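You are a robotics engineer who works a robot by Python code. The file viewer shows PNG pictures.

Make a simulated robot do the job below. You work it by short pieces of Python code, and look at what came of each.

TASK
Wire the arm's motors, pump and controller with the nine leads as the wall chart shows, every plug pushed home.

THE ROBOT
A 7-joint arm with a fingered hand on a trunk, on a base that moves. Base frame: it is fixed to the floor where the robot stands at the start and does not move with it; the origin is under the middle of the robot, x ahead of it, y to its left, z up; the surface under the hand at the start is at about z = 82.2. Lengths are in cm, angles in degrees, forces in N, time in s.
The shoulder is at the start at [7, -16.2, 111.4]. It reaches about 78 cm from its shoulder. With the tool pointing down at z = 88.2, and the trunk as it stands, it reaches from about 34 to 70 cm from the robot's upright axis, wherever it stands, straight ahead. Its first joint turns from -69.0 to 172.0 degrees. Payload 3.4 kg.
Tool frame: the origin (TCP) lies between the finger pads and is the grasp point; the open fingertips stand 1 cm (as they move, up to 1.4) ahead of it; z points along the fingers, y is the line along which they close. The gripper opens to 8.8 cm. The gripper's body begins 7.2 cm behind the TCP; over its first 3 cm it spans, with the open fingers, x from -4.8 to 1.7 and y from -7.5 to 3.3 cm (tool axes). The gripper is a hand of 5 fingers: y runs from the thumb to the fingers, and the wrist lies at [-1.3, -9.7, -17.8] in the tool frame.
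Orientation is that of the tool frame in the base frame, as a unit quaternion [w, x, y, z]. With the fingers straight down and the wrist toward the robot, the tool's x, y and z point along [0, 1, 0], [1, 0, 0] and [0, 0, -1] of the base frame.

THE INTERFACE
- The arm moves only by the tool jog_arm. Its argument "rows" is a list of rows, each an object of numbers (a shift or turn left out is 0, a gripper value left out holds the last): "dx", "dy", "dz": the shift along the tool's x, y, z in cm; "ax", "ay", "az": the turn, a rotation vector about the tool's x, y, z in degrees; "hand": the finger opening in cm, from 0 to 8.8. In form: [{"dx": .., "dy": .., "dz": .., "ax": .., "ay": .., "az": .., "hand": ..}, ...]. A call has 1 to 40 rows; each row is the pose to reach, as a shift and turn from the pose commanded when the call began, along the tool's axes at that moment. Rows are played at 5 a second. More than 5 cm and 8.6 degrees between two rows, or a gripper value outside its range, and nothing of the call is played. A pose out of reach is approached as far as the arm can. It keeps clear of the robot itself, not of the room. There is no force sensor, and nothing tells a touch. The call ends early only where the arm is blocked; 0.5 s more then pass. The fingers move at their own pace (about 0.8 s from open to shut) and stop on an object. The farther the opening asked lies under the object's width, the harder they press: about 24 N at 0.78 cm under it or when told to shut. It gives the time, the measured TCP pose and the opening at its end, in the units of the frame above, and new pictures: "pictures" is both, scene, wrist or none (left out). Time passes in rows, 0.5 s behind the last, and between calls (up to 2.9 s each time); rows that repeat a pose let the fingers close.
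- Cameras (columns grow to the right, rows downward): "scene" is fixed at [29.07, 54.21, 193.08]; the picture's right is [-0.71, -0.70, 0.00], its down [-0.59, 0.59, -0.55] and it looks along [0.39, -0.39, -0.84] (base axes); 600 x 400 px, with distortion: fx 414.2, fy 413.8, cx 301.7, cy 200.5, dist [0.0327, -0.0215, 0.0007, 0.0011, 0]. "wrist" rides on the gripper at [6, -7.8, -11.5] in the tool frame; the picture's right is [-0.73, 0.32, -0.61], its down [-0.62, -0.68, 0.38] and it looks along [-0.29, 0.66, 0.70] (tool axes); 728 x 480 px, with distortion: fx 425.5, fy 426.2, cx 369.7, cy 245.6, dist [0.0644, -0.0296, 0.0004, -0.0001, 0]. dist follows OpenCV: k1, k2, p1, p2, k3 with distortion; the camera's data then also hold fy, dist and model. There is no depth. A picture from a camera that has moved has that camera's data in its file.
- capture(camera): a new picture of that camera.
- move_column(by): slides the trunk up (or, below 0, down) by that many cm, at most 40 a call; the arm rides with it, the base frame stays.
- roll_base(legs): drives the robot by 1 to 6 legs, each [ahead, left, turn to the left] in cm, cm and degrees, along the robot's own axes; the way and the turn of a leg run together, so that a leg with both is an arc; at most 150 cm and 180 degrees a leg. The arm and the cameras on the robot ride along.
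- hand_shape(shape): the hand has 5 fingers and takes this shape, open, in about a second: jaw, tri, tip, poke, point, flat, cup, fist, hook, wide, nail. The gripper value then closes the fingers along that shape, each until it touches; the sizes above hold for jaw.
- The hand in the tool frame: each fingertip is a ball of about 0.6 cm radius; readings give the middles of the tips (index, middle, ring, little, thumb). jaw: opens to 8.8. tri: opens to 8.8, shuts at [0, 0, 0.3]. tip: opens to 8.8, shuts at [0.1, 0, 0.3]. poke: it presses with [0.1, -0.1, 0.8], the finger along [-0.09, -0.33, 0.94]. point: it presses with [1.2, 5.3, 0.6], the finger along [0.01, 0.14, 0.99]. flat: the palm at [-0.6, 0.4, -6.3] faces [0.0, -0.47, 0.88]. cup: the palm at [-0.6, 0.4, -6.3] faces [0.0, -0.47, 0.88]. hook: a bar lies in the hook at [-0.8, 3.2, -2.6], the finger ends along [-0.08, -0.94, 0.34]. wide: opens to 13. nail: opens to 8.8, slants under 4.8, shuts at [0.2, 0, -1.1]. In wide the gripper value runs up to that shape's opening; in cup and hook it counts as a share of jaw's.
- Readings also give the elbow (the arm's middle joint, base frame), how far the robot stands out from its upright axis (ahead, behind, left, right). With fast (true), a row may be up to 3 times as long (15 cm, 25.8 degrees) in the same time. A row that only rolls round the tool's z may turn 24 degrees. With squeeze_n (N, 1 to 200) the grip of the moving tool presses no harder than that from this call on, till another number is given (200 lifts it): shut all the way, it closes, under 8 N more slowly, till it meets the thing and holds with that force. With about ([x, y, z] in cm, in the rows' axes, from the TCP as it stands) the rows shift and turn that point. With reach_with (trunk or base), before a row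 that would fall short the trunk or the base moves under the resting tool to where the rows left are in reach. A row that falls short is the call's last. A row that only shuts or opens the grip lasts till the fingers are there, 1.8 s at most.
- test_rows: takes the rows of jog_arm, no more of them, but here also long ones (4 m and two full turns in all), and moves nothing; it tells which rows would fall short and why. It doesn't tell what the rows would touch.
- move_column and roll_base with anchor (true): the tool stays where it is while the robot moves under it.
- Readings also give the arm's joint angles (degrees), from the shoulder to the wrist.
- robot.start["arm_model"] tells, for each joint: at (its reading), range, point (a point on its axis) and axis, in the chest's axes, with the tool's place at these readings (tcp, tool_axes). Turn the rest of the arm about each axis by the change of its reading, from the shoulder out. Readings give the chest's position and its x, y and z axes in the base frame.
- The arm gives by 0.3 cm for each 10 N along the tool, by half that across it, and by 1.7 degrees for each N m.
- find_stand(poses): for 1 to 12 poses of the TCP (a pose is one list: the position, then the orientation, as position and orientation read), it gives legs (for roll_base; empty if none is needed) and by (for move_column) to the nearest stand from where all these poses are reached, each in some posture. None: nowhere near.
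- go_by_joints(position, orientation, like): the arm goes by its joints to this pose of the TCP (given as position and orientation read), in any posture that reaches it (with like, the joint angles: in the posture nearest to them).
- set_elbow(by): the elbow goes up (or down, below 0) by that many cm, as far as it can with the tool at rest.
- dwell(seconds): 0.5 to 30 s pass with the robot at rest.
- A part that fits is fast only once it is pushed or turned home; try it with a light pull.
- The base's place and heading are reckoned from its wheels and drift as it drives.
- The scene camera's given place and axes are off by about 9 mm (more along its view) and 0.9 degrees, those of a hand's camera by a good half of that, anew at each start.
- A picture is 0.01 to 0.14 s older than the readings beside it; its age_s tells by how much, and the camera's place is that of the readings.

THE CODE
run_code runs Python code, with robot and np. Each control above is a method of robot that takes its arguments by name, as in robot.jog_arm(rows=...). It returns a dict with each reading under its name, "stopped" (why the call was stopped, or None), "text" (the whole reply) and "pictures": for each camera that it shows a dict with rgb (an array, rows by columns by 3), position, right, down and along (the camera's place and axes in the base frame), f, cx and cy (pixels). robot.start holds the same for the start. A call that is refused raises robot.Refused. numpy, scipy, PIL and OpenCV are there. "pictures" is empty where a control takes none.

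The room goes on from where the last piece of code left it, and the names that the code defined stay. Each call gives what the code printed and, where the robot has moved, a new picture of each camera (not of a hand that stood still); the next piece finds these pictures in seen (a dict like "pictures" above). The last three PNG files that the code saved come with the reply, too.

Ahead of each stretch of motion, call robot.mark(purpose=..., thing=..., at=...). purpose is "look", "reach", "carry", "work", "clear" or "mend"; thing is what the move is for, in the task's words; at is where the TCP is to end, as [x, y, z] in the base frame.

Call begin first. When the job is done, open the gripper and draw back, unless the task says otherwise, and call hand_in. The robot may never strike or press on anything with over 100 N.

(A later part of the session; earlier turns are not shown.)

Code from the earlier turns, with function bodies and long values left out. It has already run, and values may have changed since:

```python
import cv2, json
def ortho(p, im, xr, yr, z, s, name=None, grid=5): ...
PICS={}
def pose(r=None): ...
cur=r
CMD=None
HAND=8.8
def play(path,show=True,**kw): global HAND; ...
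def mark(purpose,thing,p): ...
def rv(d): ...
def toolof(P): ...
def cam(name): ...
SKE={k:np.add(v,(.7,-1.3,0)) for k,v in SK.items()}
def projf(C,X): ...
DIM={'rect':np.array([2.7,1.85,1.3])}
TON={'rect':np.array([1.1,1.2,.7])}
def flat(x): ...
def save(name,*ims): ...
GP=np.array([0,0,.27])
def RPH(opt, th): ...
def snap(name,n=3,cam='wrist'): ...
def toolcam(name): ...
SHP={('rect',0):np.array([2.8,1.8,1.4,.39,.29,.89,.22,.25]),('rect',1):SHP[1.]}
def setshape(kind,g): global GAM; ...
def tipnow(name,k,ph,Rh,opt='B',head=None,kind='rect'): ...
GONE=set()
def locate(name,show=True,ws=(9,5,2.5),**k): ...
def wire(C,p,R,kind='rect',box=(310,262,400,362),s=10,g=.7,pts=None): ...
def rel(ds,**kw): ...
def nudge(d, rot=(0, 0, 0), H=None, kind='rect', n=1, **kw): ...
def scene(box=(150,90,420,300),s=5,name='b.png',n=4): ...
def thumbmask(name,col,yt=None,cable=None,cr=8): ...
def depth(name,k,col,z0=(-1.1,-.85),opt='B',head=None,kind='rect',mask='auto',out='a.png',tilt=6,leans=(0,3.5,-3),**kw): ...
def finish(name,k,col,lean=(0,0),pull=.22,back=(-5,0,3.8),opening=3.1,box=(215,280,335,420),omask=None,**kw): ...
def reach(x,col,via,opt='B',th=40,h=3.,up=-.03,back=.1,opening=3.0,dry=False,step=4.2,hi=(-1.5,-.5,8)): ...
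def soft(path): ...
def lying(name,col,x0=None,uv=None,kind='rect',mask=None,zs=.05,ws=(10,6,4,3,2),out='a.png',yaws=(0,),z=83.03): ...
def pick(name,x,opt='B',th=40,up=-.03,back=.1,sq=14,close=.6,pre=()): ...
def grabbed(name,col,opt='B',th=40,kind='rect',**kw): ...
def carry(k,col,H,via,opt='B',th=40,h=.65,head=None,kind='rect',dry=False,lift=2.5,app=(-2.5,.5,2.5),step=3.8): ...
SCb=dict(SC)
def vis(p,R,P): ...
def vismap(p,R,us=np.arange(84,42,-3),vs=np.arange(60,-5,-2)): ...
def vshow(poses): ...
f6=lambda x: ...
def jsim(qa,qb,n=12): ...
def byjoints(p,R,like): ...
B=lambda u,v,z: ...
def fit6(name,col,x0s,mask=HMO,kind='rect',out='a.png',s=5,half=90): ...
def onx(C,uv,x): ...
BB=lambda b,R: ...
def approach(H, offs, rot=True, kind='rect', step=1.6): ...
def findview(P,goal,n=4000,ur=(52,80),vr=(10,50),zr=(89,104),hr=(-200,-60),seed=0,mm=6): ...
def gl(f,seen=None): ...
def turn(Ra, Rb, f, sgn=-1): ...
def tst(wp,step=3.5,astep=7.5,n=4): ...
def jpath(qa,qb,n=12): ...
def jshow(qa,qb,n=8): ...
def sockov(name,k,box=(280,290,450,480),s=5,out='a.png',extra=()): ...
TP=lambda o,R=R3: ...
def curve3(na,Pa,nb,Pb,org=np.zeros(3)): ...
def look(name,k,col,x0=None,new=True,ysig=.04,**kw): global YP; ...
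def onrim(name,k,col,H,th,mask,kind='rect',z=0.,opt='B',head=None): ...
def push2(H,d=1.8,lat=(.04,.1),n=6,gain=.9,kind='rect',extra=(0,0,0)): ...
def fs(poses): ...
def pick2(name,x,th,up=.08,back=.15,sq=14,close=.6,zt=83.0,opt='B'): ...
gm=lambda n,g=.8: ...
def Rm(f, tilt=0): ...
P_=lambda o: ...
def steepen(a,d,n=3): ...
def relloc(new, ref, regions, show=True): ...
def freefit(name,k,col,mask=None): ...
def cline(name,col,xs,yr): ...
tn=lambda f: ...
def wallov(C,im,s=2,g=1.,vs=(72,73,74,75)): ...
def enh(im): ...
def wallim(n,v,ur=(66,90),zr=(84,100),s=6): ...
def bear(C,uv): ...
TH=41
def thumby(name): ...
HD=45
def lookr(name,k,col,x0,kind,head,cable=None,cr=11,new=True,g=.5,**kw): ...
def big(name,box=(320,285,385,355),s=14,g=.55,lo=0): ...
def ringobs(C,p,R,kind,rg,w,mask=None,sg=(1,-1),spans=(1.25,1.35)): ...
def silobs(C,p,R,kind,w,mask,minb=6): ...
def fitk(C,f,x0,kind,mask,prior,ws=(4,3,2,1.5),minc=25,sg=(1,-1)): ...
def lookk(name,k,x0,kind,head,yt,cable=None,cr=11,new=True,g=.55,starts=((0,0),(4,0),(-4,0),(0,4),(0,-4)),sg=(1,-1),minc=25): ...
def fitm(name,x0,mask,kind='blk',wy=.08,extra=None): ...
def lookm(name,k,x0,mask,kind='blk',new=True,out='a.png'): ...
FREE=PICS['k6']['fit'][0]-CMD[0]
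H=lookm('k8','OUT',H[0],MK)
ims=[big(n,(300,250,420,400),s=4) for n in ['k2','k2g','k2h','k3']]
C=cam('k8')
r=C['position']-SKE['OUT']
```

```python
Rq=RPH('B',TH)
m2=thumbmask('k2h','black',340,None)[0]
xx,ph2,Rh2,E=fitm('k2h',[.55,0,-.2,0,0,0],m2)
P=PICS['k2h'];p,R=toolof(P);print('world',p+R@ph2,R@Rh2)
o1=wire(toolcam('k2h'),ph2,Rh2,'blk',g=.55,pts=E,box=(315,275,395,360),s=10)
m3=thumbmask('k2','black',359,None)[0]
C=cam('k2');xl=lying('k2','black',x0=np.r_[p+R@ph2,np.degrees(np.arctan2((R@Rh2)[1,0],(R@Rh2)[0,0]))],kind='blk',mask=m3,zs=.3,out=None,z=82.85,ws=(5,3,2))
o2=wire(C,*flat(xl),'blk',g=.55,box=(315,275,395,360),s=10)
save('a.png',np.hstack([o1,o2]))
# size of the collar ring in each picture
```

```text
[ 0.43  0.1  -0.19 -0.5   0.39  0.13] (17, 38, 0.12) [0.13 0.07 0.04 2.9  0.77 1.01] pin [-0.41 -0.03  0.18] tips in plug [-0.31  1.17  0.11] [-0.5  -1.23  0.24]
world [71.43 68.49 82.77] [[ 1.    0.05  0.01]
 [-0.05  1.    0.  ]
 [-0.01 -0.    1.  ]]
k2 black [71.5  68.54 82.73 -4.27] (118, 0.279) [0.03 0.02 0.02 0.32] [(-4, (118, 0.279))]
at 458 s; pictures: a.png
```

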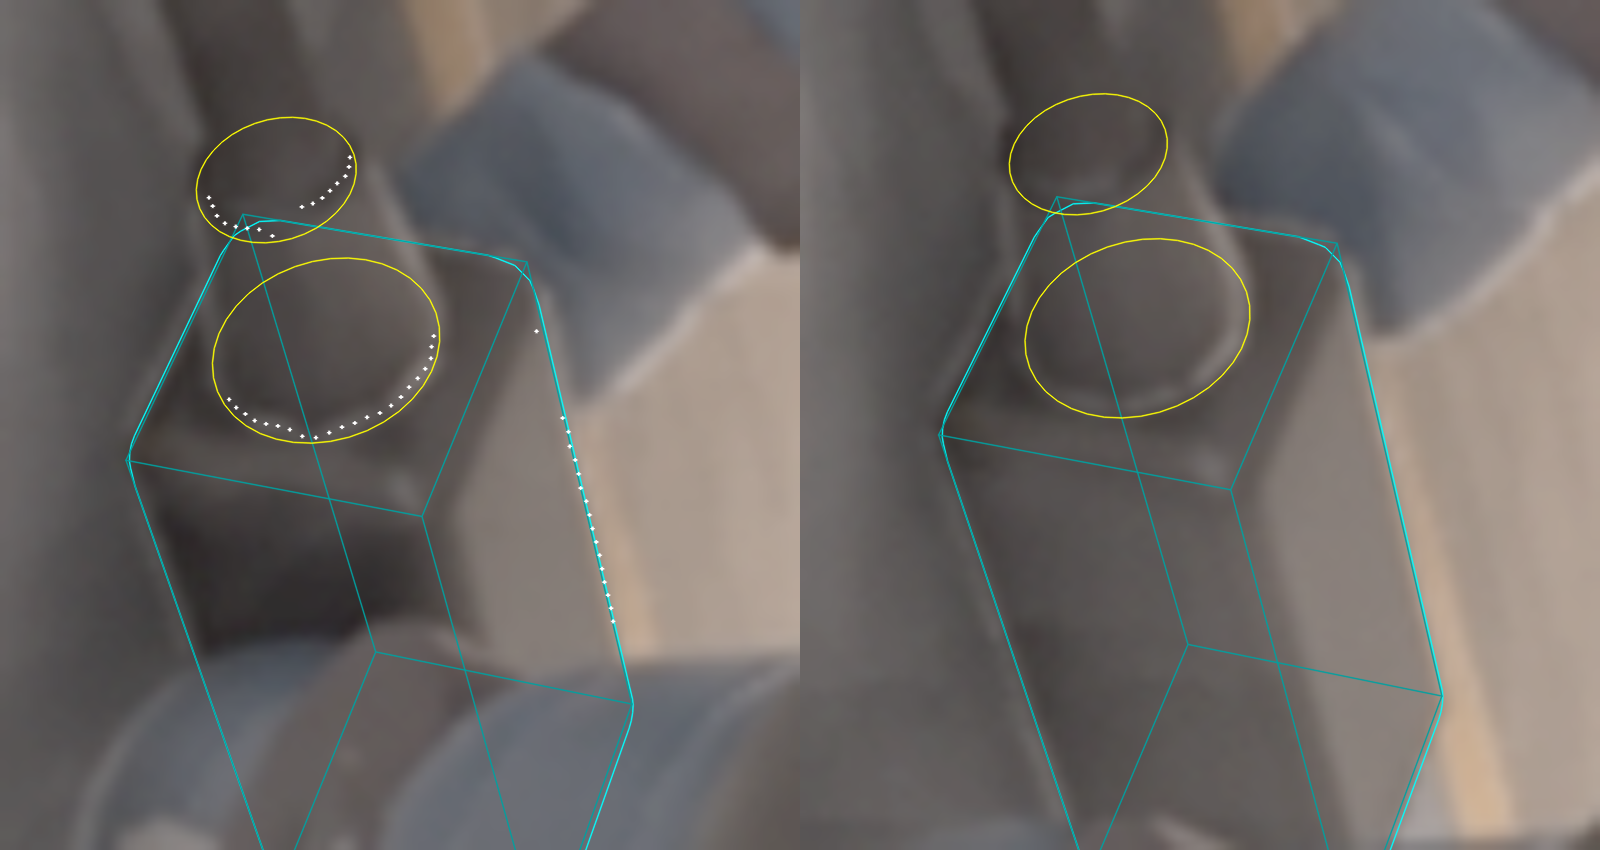

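```python
mark('work','black lead plug into SUPPLY OUT',CMD[0]+[.12,-.16,-.8])
rel([(0,-.03,.45),(.12,-.14,.8)])
MK=thumbmask('k8','black',333,[(360,272),(380,292),(412,329),(470,381)],10)[0].copy();MK[305:345,368:380]=True
H=lookm('k9','OUT',H[0],MK);print(PICS['k9']['fit'][0],PICS['k9']['fit'][0]-CMD[0]-FREE)
```

```text
t 458.7 p [96.45 55.08 94.06] w 0.26 q [37.9, 9.0, -16.5, 46.0, -20.6, -50.1, 108.1] stop None
  err [-0.04  0.04  0.02] [ 0.25 -0.11  0.03]
  k9 20 med 0.10 [ 0.21 -0.    0.16 -0.   -0.    0.01] +- [0.01 0.01 0.03]
[ 0.42  0.02 -0.19 -5.08 12.23  8.23] (17, 28, 0.14) [0.14 0.07 0.07 2.48 0.51 1.09] pin [-0.31 -0.02  0.15] tips in plug [-0.22  0.85  0.03] [-0.4  -0.89  0.26]
  tip-socket [ 0.2  -0.34  0.1 ] tilt [-4.8  -1.43  5.78]
  tcp-cmd [ 0.23 -0.01  0.28] w 0.26
[96.73 55.03 94.32] [ 0.07 -0.03  0.14]
at 459 s; pictures: scene, wrist, a.png
```

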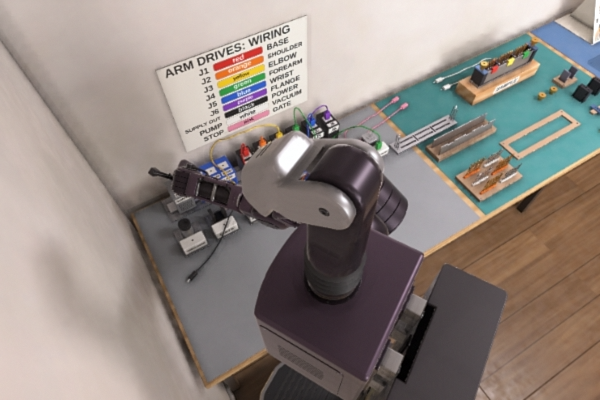

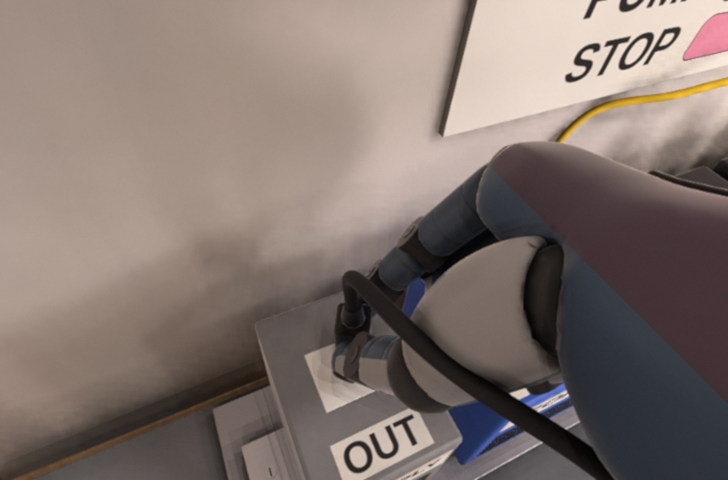

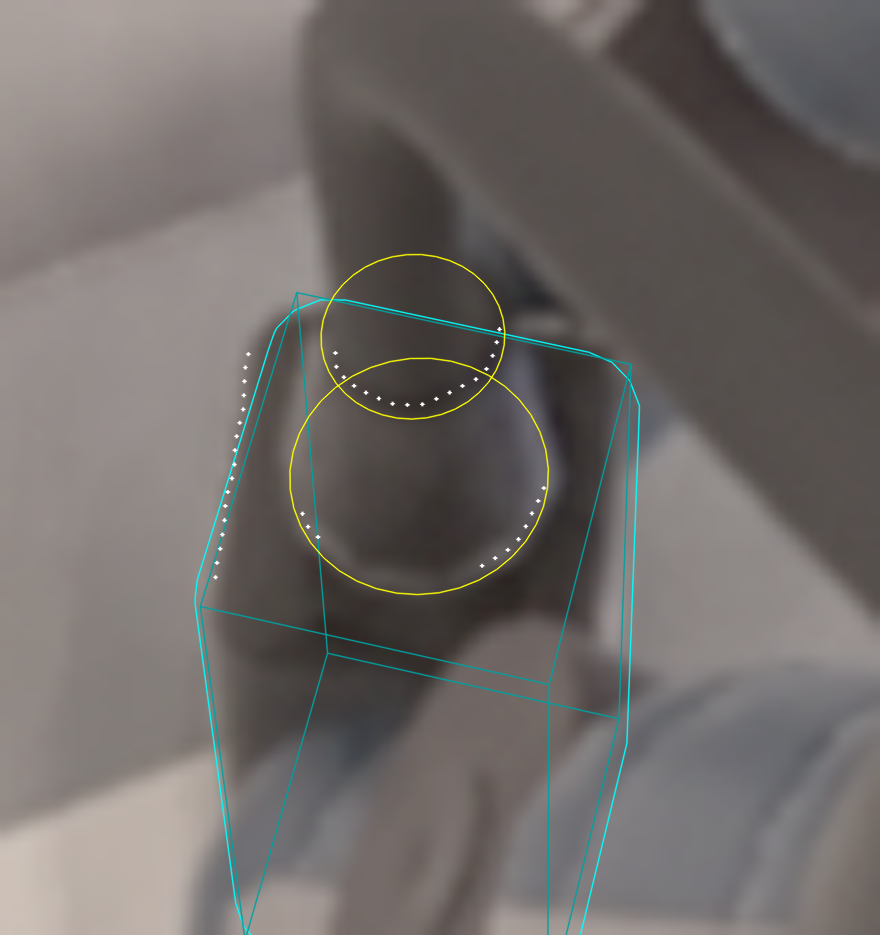

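```python
def polymask(P,cable=None,cr=10):
    m=np.zeros((480,728),np.uint8);cv2.fillPoly(m,[np.array(P,np.int32)],1)
    if cable is not None: cv2.polylines(m,[np.array(cable,np.int32)],False,1,int(2*cr))
    return m>0
def fitms(name,x0,mask,kind='blk',wy=.08,rolls=(-12,-6,0,6),tl=((0,0),(3,0),(-3,0),(0,4),(0,-4)),minc=15,sg=(1,-1)):
    setshape(kind,0);Rq=RPH('B',TH);f=lambda x:(GP+Rq@x[:3],Rq@rv(x[3:6]));T=PICS[name]['tips'];mp=(T[0]+T[4])/2;C=toolcam(name)
    pin=lambda x:f(x)[1].T@(mp-f(x)[0]);pr=lambda x:[pin(x)[1]/wy*.5,x[3]/30,x[5]/20,x[4]/30];c=[]
    for r in rolls:
      for a,b in tl:
        x=np.array(x0,float);p,R=f(x);rear=p-R[:,0]*DIM[kind][0]/2;x[3]+=r;x[4]+=a;x[5]+=b;x[:3]=Rq.T@(rear+(Rq@rv(x[3:]))[:,0]*DIM[kind][0]/2-GP);c.append(fitk(C,f,x,kind,mask,pr,minc=minc,sg=sg))
    c.sort(key=lambda a:-(a[1][0]*.7+a[1][1])/(.3+a[1][2]));x,qq,E,sd=c[0];ph,Rh=f(x)
    print(name,x,qq,'sd',sd,'pin',pin(x),'tips',Rh.T@(T[0]-ph),Rh.T@(T[4]-ph));print('   alt',[(a[0][3:].round(1).tolist(),a[1]) for a in c[3:12:4]]);return x,ph,Rh,E
MK=polymask([(325,352),(336,345),(346,339),(353,333),(360,329),(368,330),(372,300),(400,300),(400,400),(325,400)],[(358,281),(380,298),(412,333)],9)
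x,ph,Rh,E=fitms('k9',H[0],MK);H=(x,ph,Rh)+tipnow('k9','OUT',ph,Rh,'B',HD,'blk')
save('a.png',wire(toolcam('k9'),ph,Rh,'blk',g=.55,pts=E,box=(315,275,395,360),s=11));save('b.png',big('k9',(315,275,395,360),s=11))
```

```text
k9 [  0.48   0.05  -0.21 -13.31  11.66   8.97] (37, 40, 0.13) sd [0.08 0.05 0.04 1.13 0.34 0.49] pin [-0.38 -0.07  0.15] tips [-0.29  0.81  0.16] [-0.46 -0.95  0.14]
   alt [([-13.3, 11.7, 9.0], (37, 40, 0.13)), ([-13.3, 11.7, 9.0], (37, 40, 0.13)), ([-13.3, 11.7, 9.0], (37, 40, 0.13))]
  tip-socket [ 0.22 -0.36  0.03] tilt [-4.77 -1.01 14.02]
at 459 s; pictures: a.png, b.png
```

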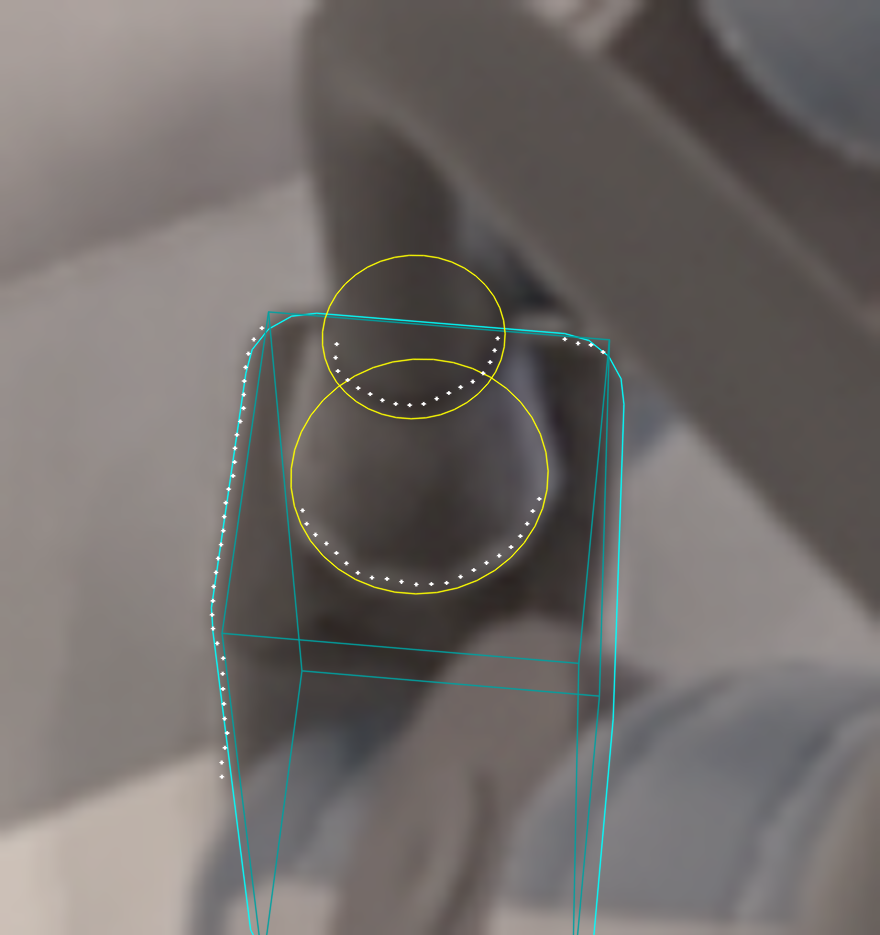

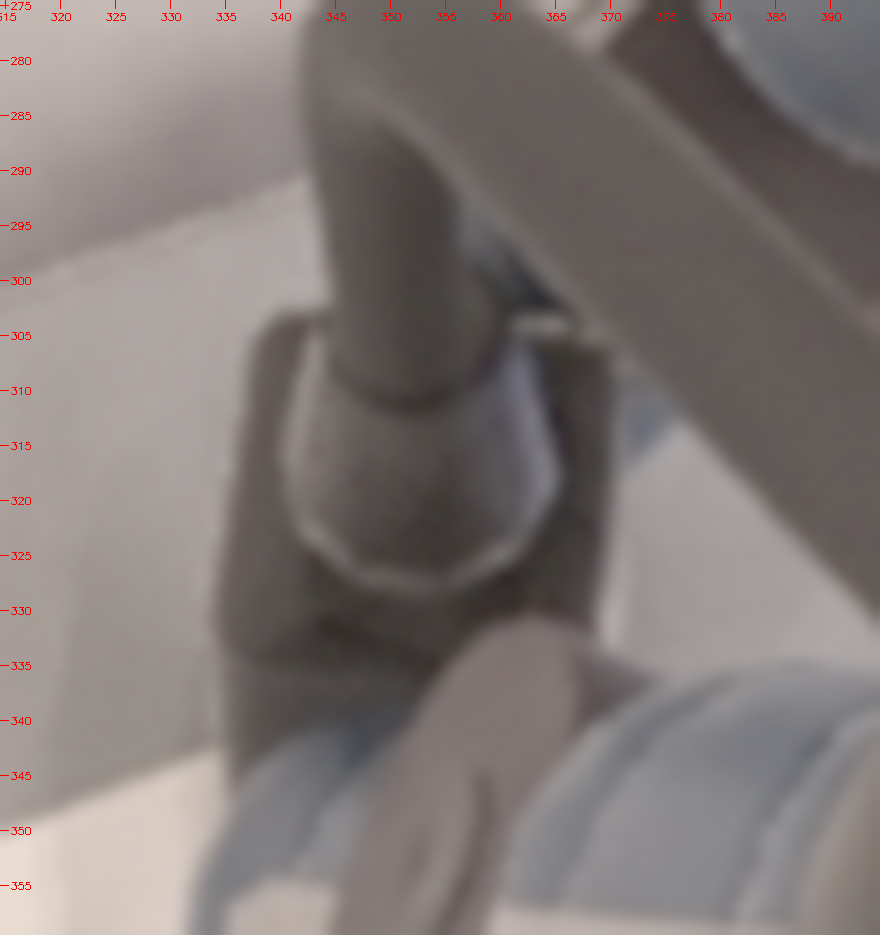

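```python
def looks(name,k,x0,mask,kind='blk',new=True,out='a.png',**kw):
    if new: snap(name,n=6);locate(name)
    x,ph,Rh,E=fitms(name,x0,mask,kind,**kw);t=tipnow(name,k,ph,Rh,'B',HD,kind);p,R=PICS[name]['fit'];print('  tcp',p,'tcp-cmd',p-CMD[0],'w',cur['gripper_width'])
    if out: save(out,wire(toolcam(name),ph,Rh,kind,g=.55,pts=E,box=(315,275,395,360),s=11))
    return (x,ph,Rh)+t
t=H[3];nudge((.09-t[0],-.07-t[1],.12),(4.5,1,0),H,'blk',n=2)
H=looks('k10','OUT',H[0],MK,rolls=(-4,0,4))
```

```text
t 459.7 p [96.46 55.17 94.24] w 0.1 q [36.5, 9.7, -14.6, 48.6, -16.3, -48.9, 106.5] stop None
  err [0.05 0.08 0.08] [ 0.15 -0.21  0.11]
  k10 17 med 0.08 [ 0.12  0.02  0.09  0.   -0.01 -0.01] +- [0.01 0.01 0.05]
k10 [  0.52   0.05  -0.26 -13.84  12.85   9.42] (36, 40, 0.14) sd [0.08 0.05 0.04 1.14 0.36 0.49] pin [-0.46 -0.04  0.06] tips [-0.43  0.89  0.01] [-0.49 -0.98  0.1 ]
   alt [([-13.8, 12.8, 9.4], (36, 40, 0.15)), ([-13.8, 12.9, 9.4], (36, 40, 0.15)), ([-13.8, 12.9, 9.4], (36, 40, 0.15))]
  tip-socket [0.07 0.08 0.09] tilt [ 0.33 -1.74 14.6 ]
  tcp [96.57 55.17 94.42] tcp-cmd [0.15 0.08 0.26] w 0.1
at 460 s; pictures: scene, wrist, a.png
```

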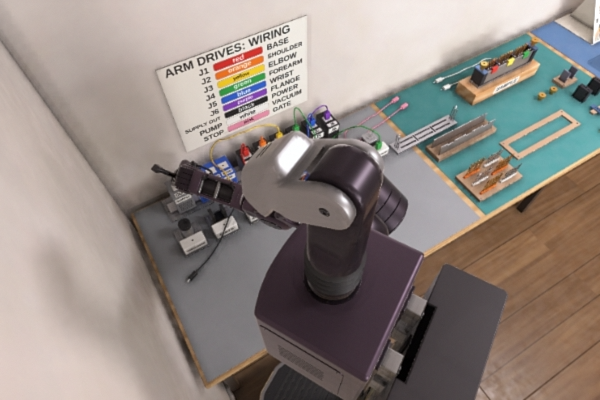

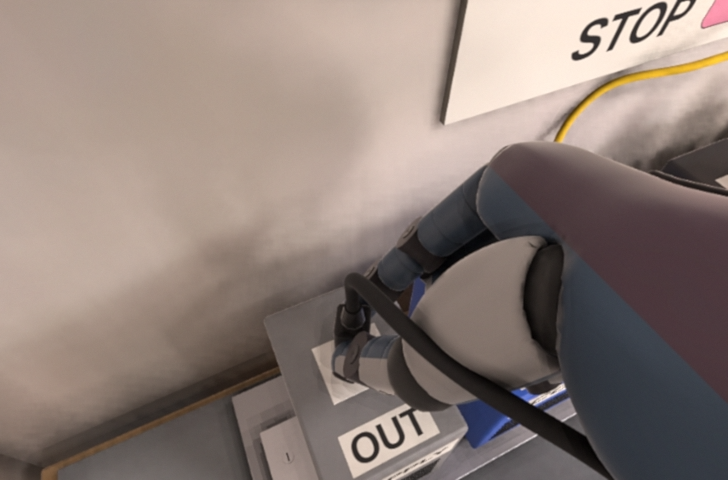

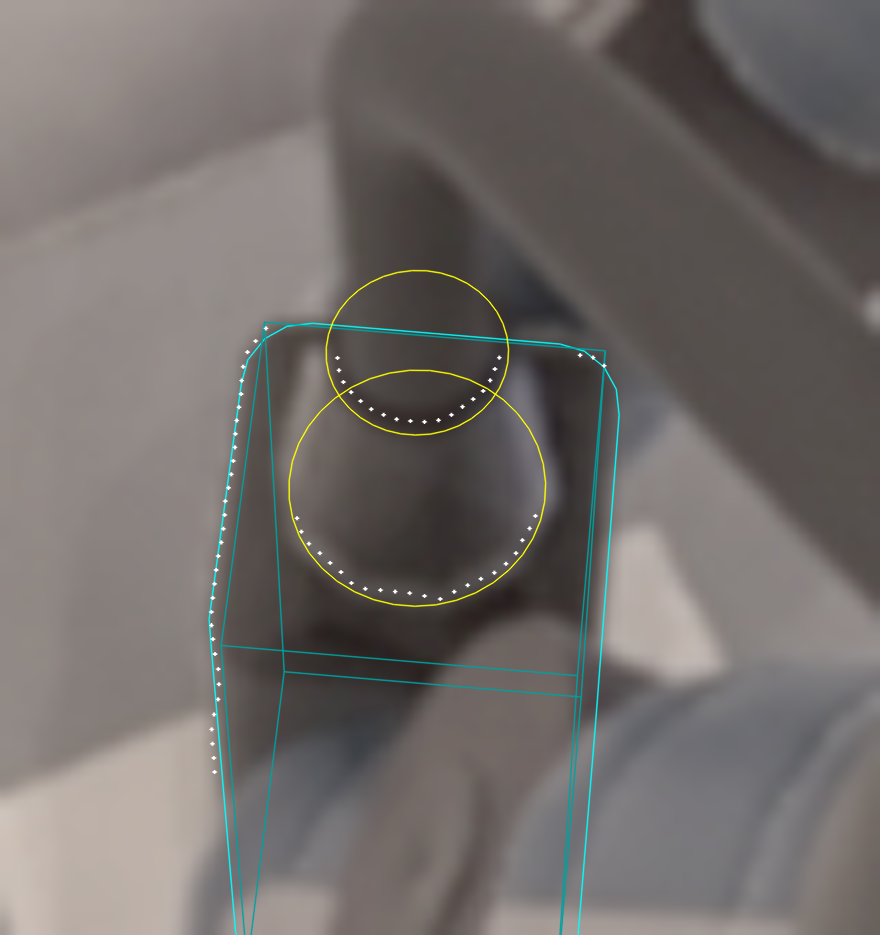

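```python
FREE=PICS['k10']['fit'][0]-CMD[0]
rel([(0,-.08,-.05),(0,-.08,-.3),(0,-.06,-.6)])
H=looks('k11','OUT',H[0],MK,rolls=(-4,0,4));print(PICS['k11']['fit'][0]-CMD[0]-FREE)
```

```text
t 460.8 p [96.45 55.1  93.73] w 0.1 q [36.8, 9.7, -14.5, 46.6, -16.8, -47.1, 107.1] stop None
  err [0.03 0.07 0.17] [ 0.23 -0.33  0.12]
  k11 20 med 0.10 [ 0.1  -0.02  0.17 -0.01 -0.01  0.02] +- [0.01 0.01 0.04]
k11 [  0.45  -0.    -0.24 -10.57  14.52   6.73] (37, 40, 0.18) sd [0.09 0.05 0.04 1.27 0.31 0.51] pin [-0.44 -0.07  0.09] tips [-0.49  0.81  0.02] [-0.39 -0.95  0.16]
   alt [([-10.5, 14.5, 6.7], (37, 40, 0.19)), ([-10.6, 14.5, 6.7], (37, 40, 0.19)), ([-10.4, 14.5, 6.8], (36, 40, 0.19))]
  tip-socket [-0.01  0.03 -0.33] tilt [ 3.08 -1.23 10.97]
  tcp [96.55 54.98 93.92] tcp-cmd [ 0.13 -0.05  0.36] w 0.1
[-0.02 -0.13  0.1 ]
at 461 s; pictures: scene, wrist, a.png
```

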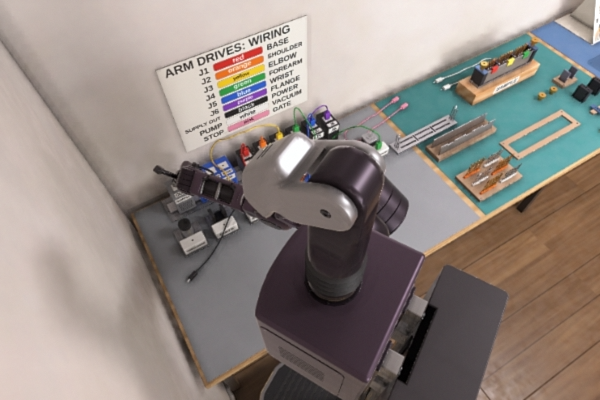

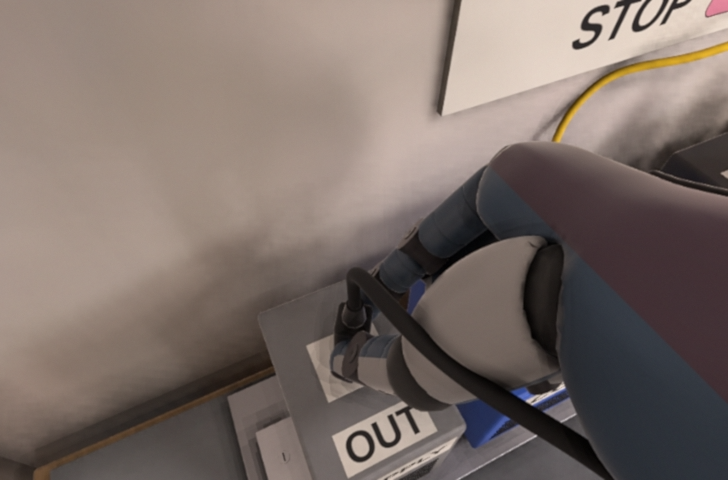

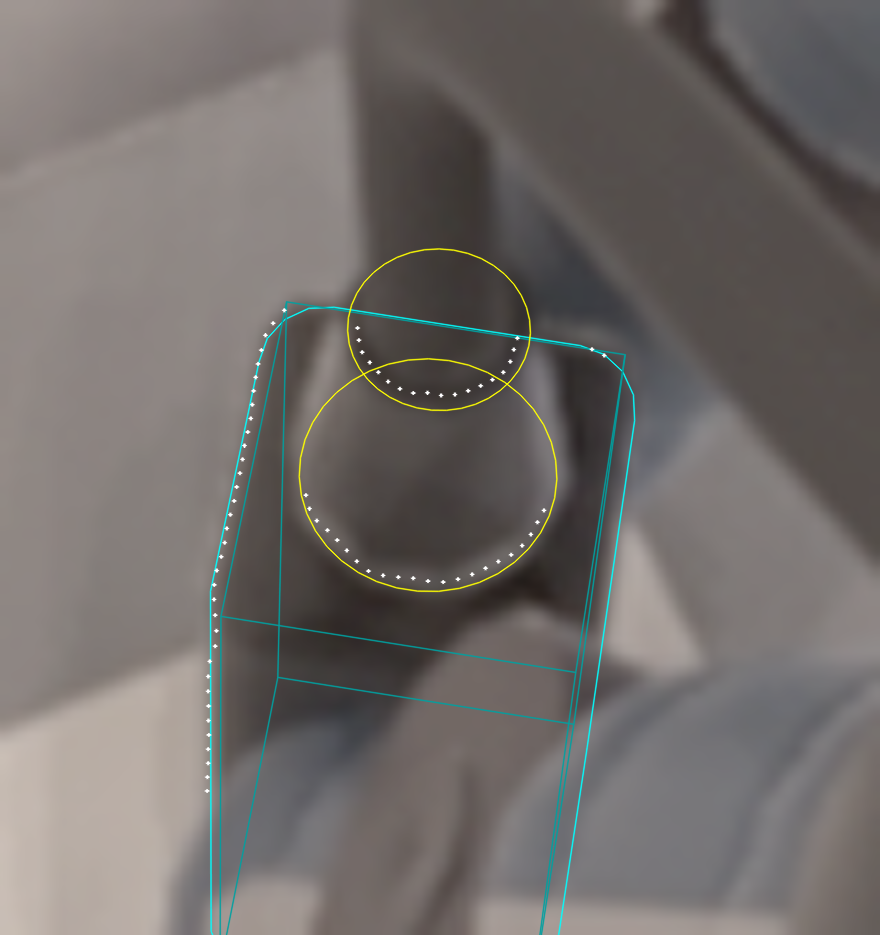

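```python
push2(H,.85,lat=(0.0,0.1),n=5,kind='blk')
H=looks('k12','OUT',H[0],MK,rolls=(-4,0,4));print(PICS['k12']['fit'][0]-CMD[0]-FREE)
```

```text
t 462.3 p [96.44 55.21 93.28] w 0.06 q [39.5, 8.5, -15.3, 41.1, -18.5, -46.9, 107.3] stop None
  err [-0.03 -0.05  0.55] [ 0.41 -0.24  0.2 ]
  k12 17 med 0.06 [ 0.14  0.12  0.07  0.01 -0.01 -0.02] +- [0.01 0.01 0.05]
k12 [  0.44  -0.    -0.17 -12.25  12.83   8.08] (34, 39, 0.15) sd [0.09 0.05 0.05 1.15 0.35 0.52] pin [-0.34 -0.06  0.12] tips [-0.3   0.82  0.16] [-0.38 -0.93  0.08]
   alt [([-12.3, 12.8, 8.1], (34, 39, 0.16)), ([-12.3, 12.8, 8.1], (34, 39, 0.16)), ([-12.3, 12.8, 8.1], (34, 39, 0.16))]
  tip-socket [ 0.03  0.02 -0.86] tilt [-1.29  0.44 12.97]
  tcp [96.7  55.23 93.39] tcp-cmd [ 0.22 -0.03  0.66] w 0.06
[ 0.07 -0.11  0.4 ]
at 462 s; pictures: scene, wrist, a.png
```

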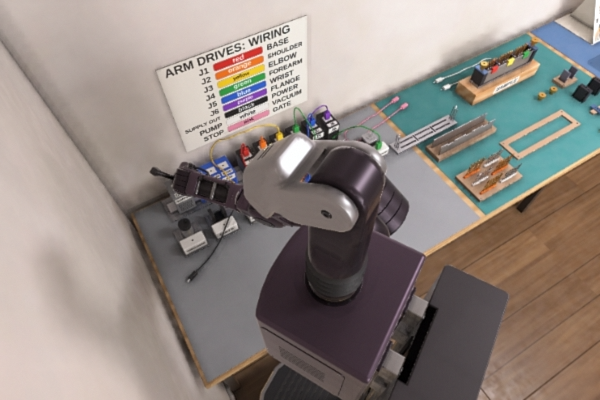

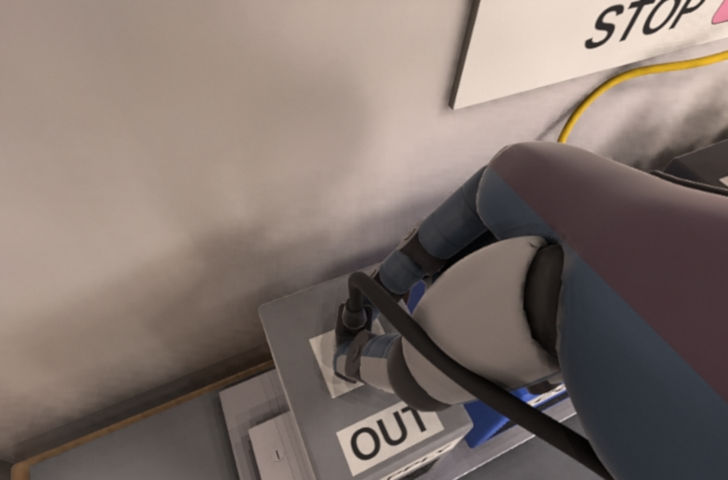

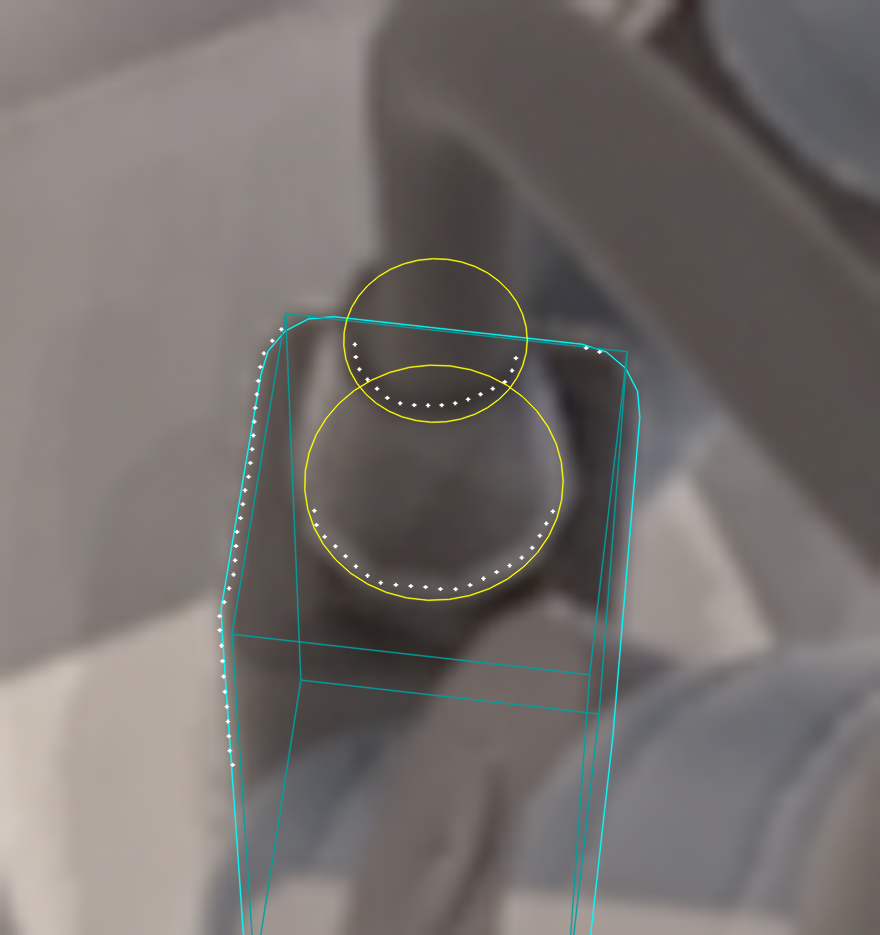

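```python
push2(H,.65,lat=(-0.03,0.08),n=4,kind='blk',gain=.6)
H=looks('k13','OUT',H[0],MK,rolls=(-4,0,4));print(PICS['k13']['fit'][0]-CMD[0]-FREE)
```

```text
t 463.4 p [96.52 55.28 93.08] w 0.07 q [39.9, 8.3, -15.2, 39.1, -19.3, -44.9, 108.8] stop None
  err [0.07 0.01 1.01] [ 0.5  -0.8  -0.25]
  k13 18 med 0.07 [ 0.13 -0.03  0.1   0.   -0.    0.01] +- [0.01 0.01 0.04]
k13 [  0.32  -0.05  -0.11 -12.05  12.35   6.93] (34, 40, 0.15) sd [0.09 0.05 0.05 1.18 0.34 0.54] pin [-0.19 -0.02  0.09] tips [-0.17  0.85  0.13] [-0.22 -0.9   0.06]
   alt [([-12.0, 12.3, 6.9], (34, 40, 0.15)), ([-12.0, 12.3, 6.9], (34, 40, 0.15)), ([-12.0, 12.3, 6.9], (34, 40, 0.15))]
  tip-socket [-0.06  0.02 -0.88] tilt [-0.06  0.75 12.28]
  tcp [96.66 55.18 93.22] tcp-cmd [ 0.22 -0.09  1.15] w 0.07
[ 0.07 -0.17  0.89]
at 463 s; pictures: scene, wrist, a.png
```

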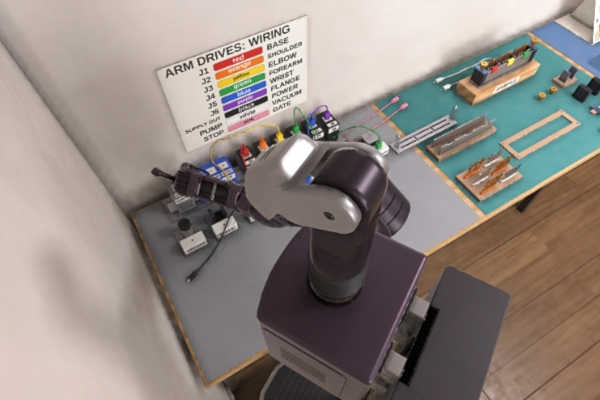

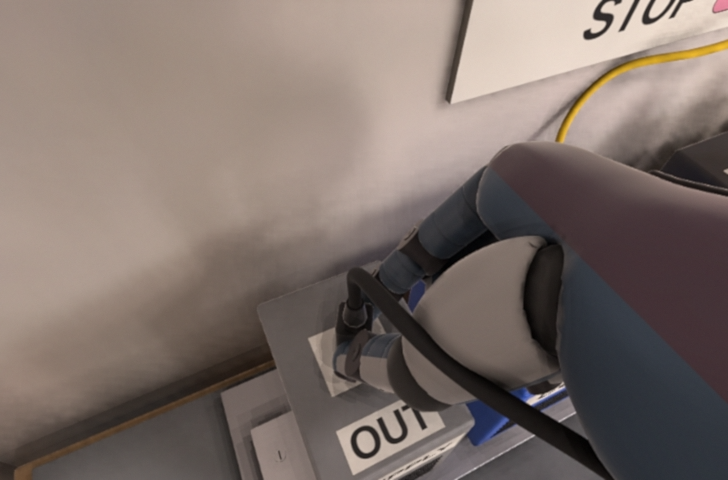

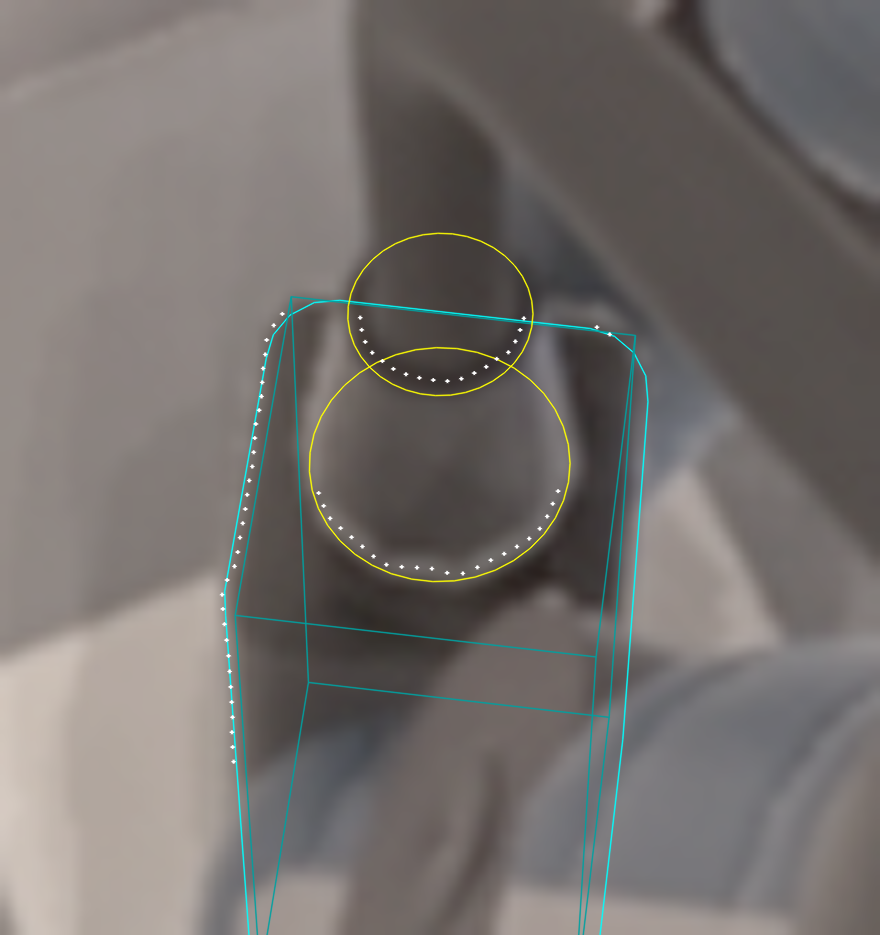

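```python
def finishk(name,k,col,lean=(0,0),pull=.22,back=(-5,0,3.8),opening=2.6):
    pm=PICS[name]['fit'][0];p,R=CMD;p1=pm-FREE+[lean[0],lean[1],.15];p2=p1+[0,0,pull];back=rv([0,0,HD])@np.array(back,float)
    play([((p+p1)/2,R,HAND),(p1,R,HAND),(p2,R,HAND)]);print('  pull raw',pose()[0]-p2);return p2,R,back
p2,R2,back=finishk('k13','OUT','black',lean=(0,0),pull=.25)
H2=looks('k14','OUT',H[0],MK,rolls=(-4,0,4));print(PICS['k14']['fit'][0]-CMD[0]-FREE)
```

```text
t 464.4 p [96.66 55.14 93.36] w 0.04 q [38.6, 8.7, -14.7, 43.1, -18.0, -47.8, 107.0] stop None
  err [ 0.16  0.05 -0.  ] [ 0.23  0.18 -0.26]
  pull raw [ 0.16  0.05 -0.  ]
  k14 16 med 0.05 [ 0.07 -0.01  0.09  0.   -0.    0.  ] +- [0.01 0.01 0.06]
k14 [  0.46  -0.06  -0.15 -11.18  13.42   7.09] (33, 40, 0.17) sd [0.1  0.05 0.05 1.15 0.36 0.57] pin [-0.28 -0.03  0.14] tips [-0.31  0.88  0.13] [-0.25 -0.93  0.15]
   alt [([-11.2, 13.4, 7.1], (33, 40, 0.17)), ([-11.0, 13.4, 7.1], (33, 40, 0.17)), ([-11.2, 13.4, 7.1], (33, 40, 0.17))]
  tip-socket [-0.07  0.03 -0.81] tilt [ 0.28  0.81 11.33]
  tcp [96.67 55.14 93.44] tcp-cmd [0.17 0.05 0.07] w 0.04
[ 0.01 -0.03 -0.18]
at 464 s; pictures: scene, wrist, a.png
```

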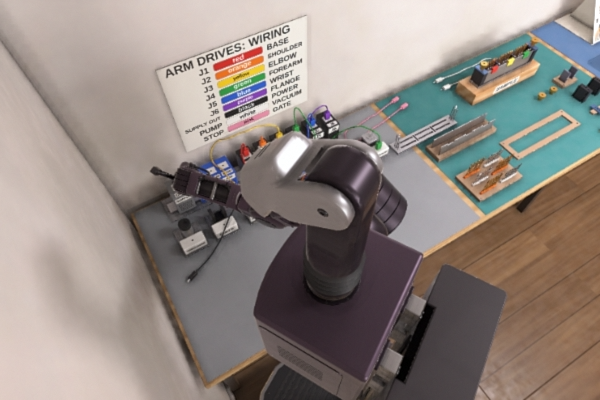

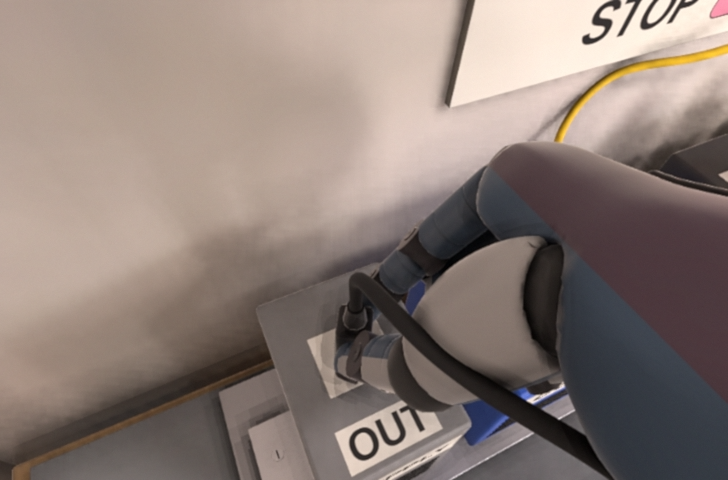

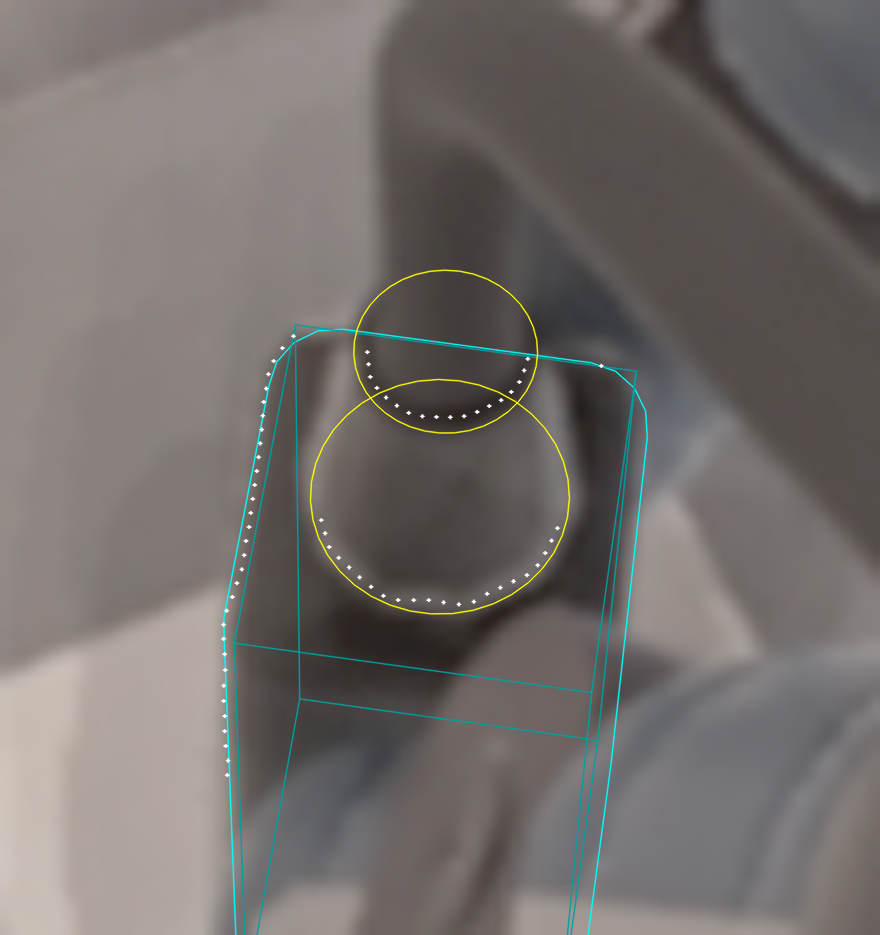

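```python
p2,R2=CMD;back=rv([0,0,45])@np.array([-5.5,0,3.2]);op=2.6
mark('clear','black lead plug',p2+back)
play([(p2,R2,op),(p2+back*.2,R2,op),(p2+back*.55,R2,op),(p2+back,R2,op)]);GONE.add('OUT')
snap('k14z',n=8);locate('k14z');uv=projf(cam('k14z'),SKE['OUT'][None])[0];print(uv)
b=(int(uv[0])-45,int(uv[1])-85,int(uv[0])+45,int(uv[1])+35);save('a.png',big('k14z',b,s=9))
```

```text
t 466.5 p [92.76 51.23 96.74] w 2.72 q [25.2, 15.8, -14.2, 73.7, -11.1, -63.5, 102.2] stop None
  err [0.14 0.02 0.18] [ 0.23  0.18 -0.26]
  k14z 38 med 0.10 [ 0.03  0.01  0.05  0.03 -0.02  0.04] +- [0.01 0.01 0.03]
[238.99 344.53]
at 467 s; pictures: scene, wrist, a.png
```

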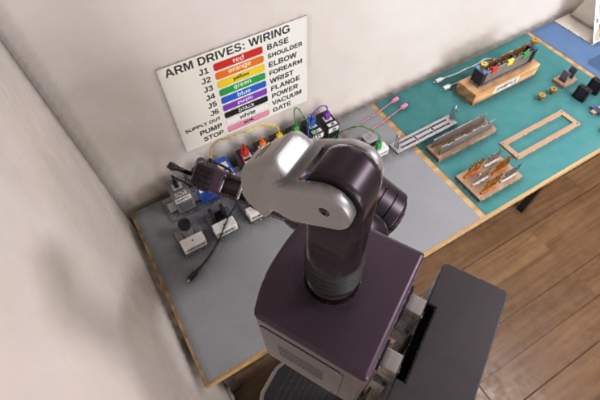

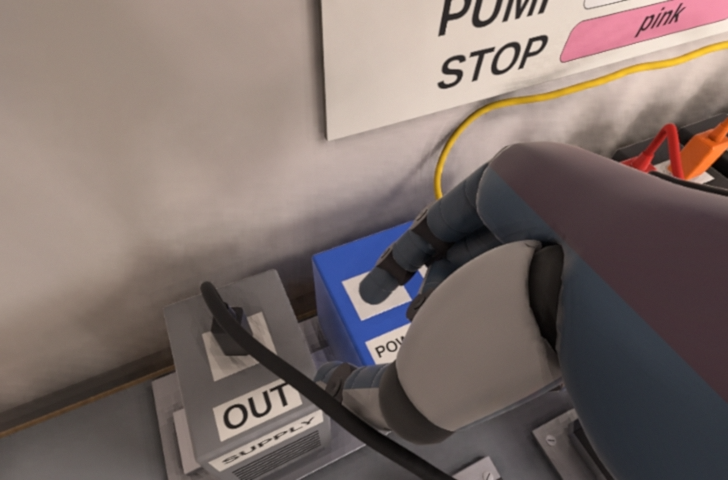

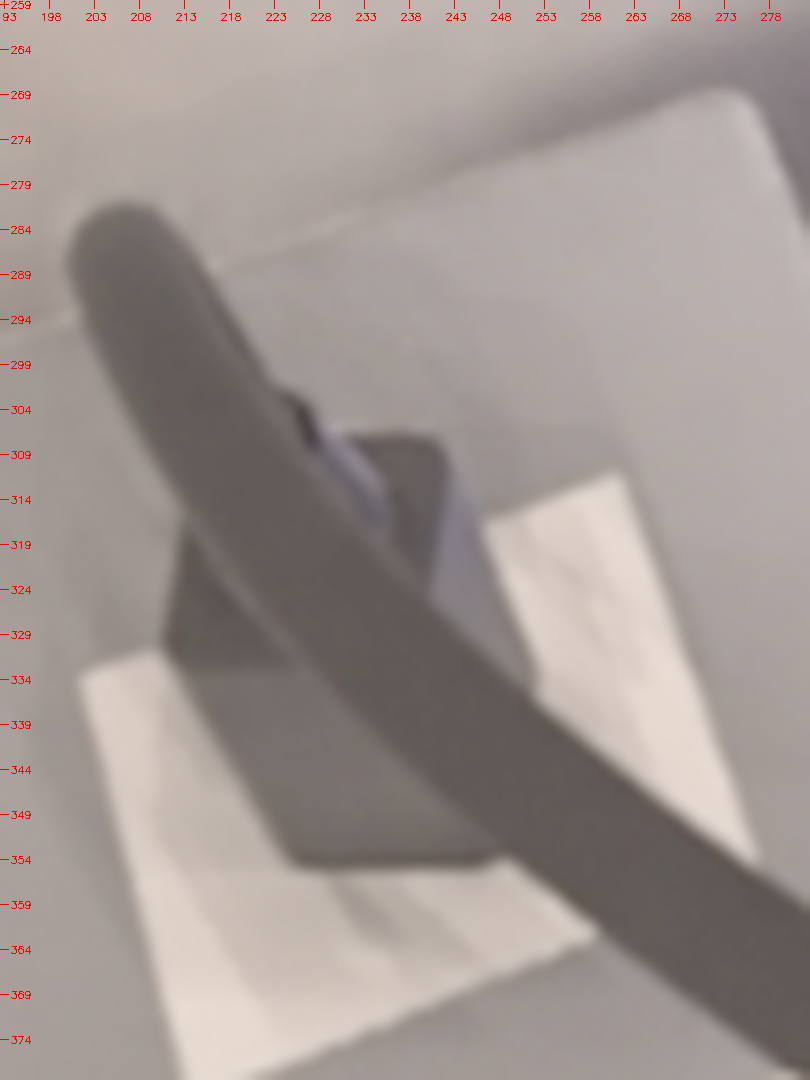

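```python
mk=polymask([(400,400),(401,400),(401,401)],[(205,287),(222,312),(240,336),(275,365),(320,400)],11)
x=depth('k14z','OUT','black',z0=(-.93,-.7),head=57,kind='blk',mask=mk,box=(195,275,285,380),s=9,g=.6)
```

```text
k14z OUT seated [-0.   -0.   -0.9  -0.24 -0.91  7.3 ] (88, 0.159) [(-0.9, 88, 0.159), (-0.9, 89, 0.194), (-0.9, 87, 0.166), (-0.9, 88, 0.16), (-0.89, 89, 0.196), (-0.9, 88, 0.171)]
at 467 s; pictures: a.png
```

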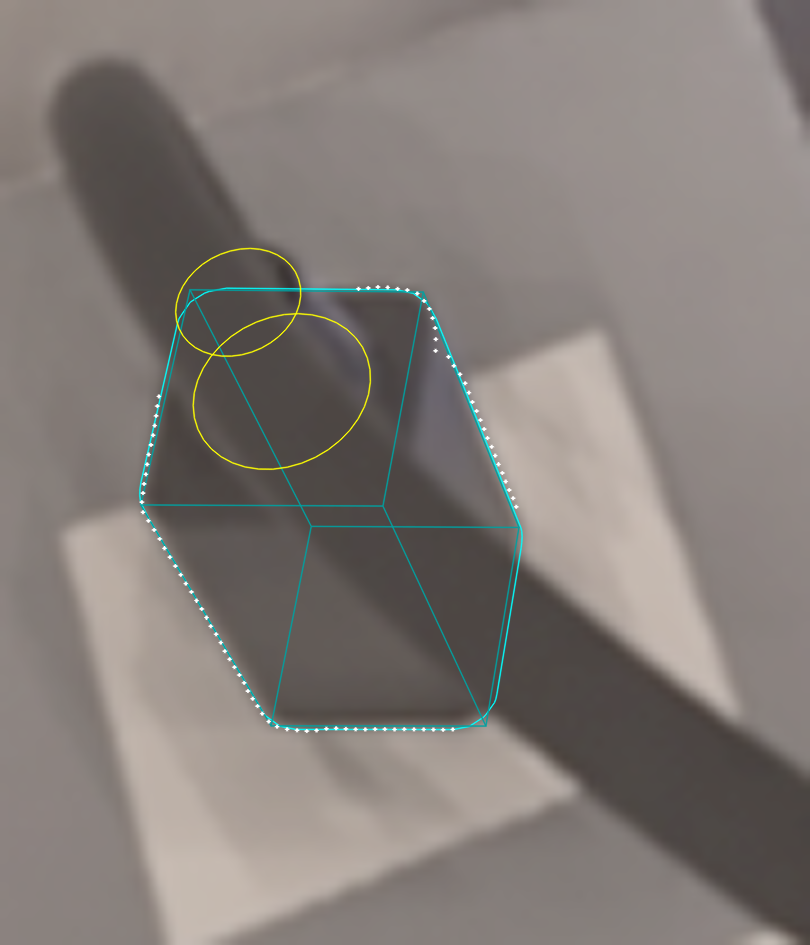

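```python
im=scene((150,140,300,310),6,'b.png',n=8)
ortho(SCb,((im/255)**.7*255),(55,95),(35,75),82.85,22,'a.png')
```

```text
at 467 s; pictures: b.png, a.png
```

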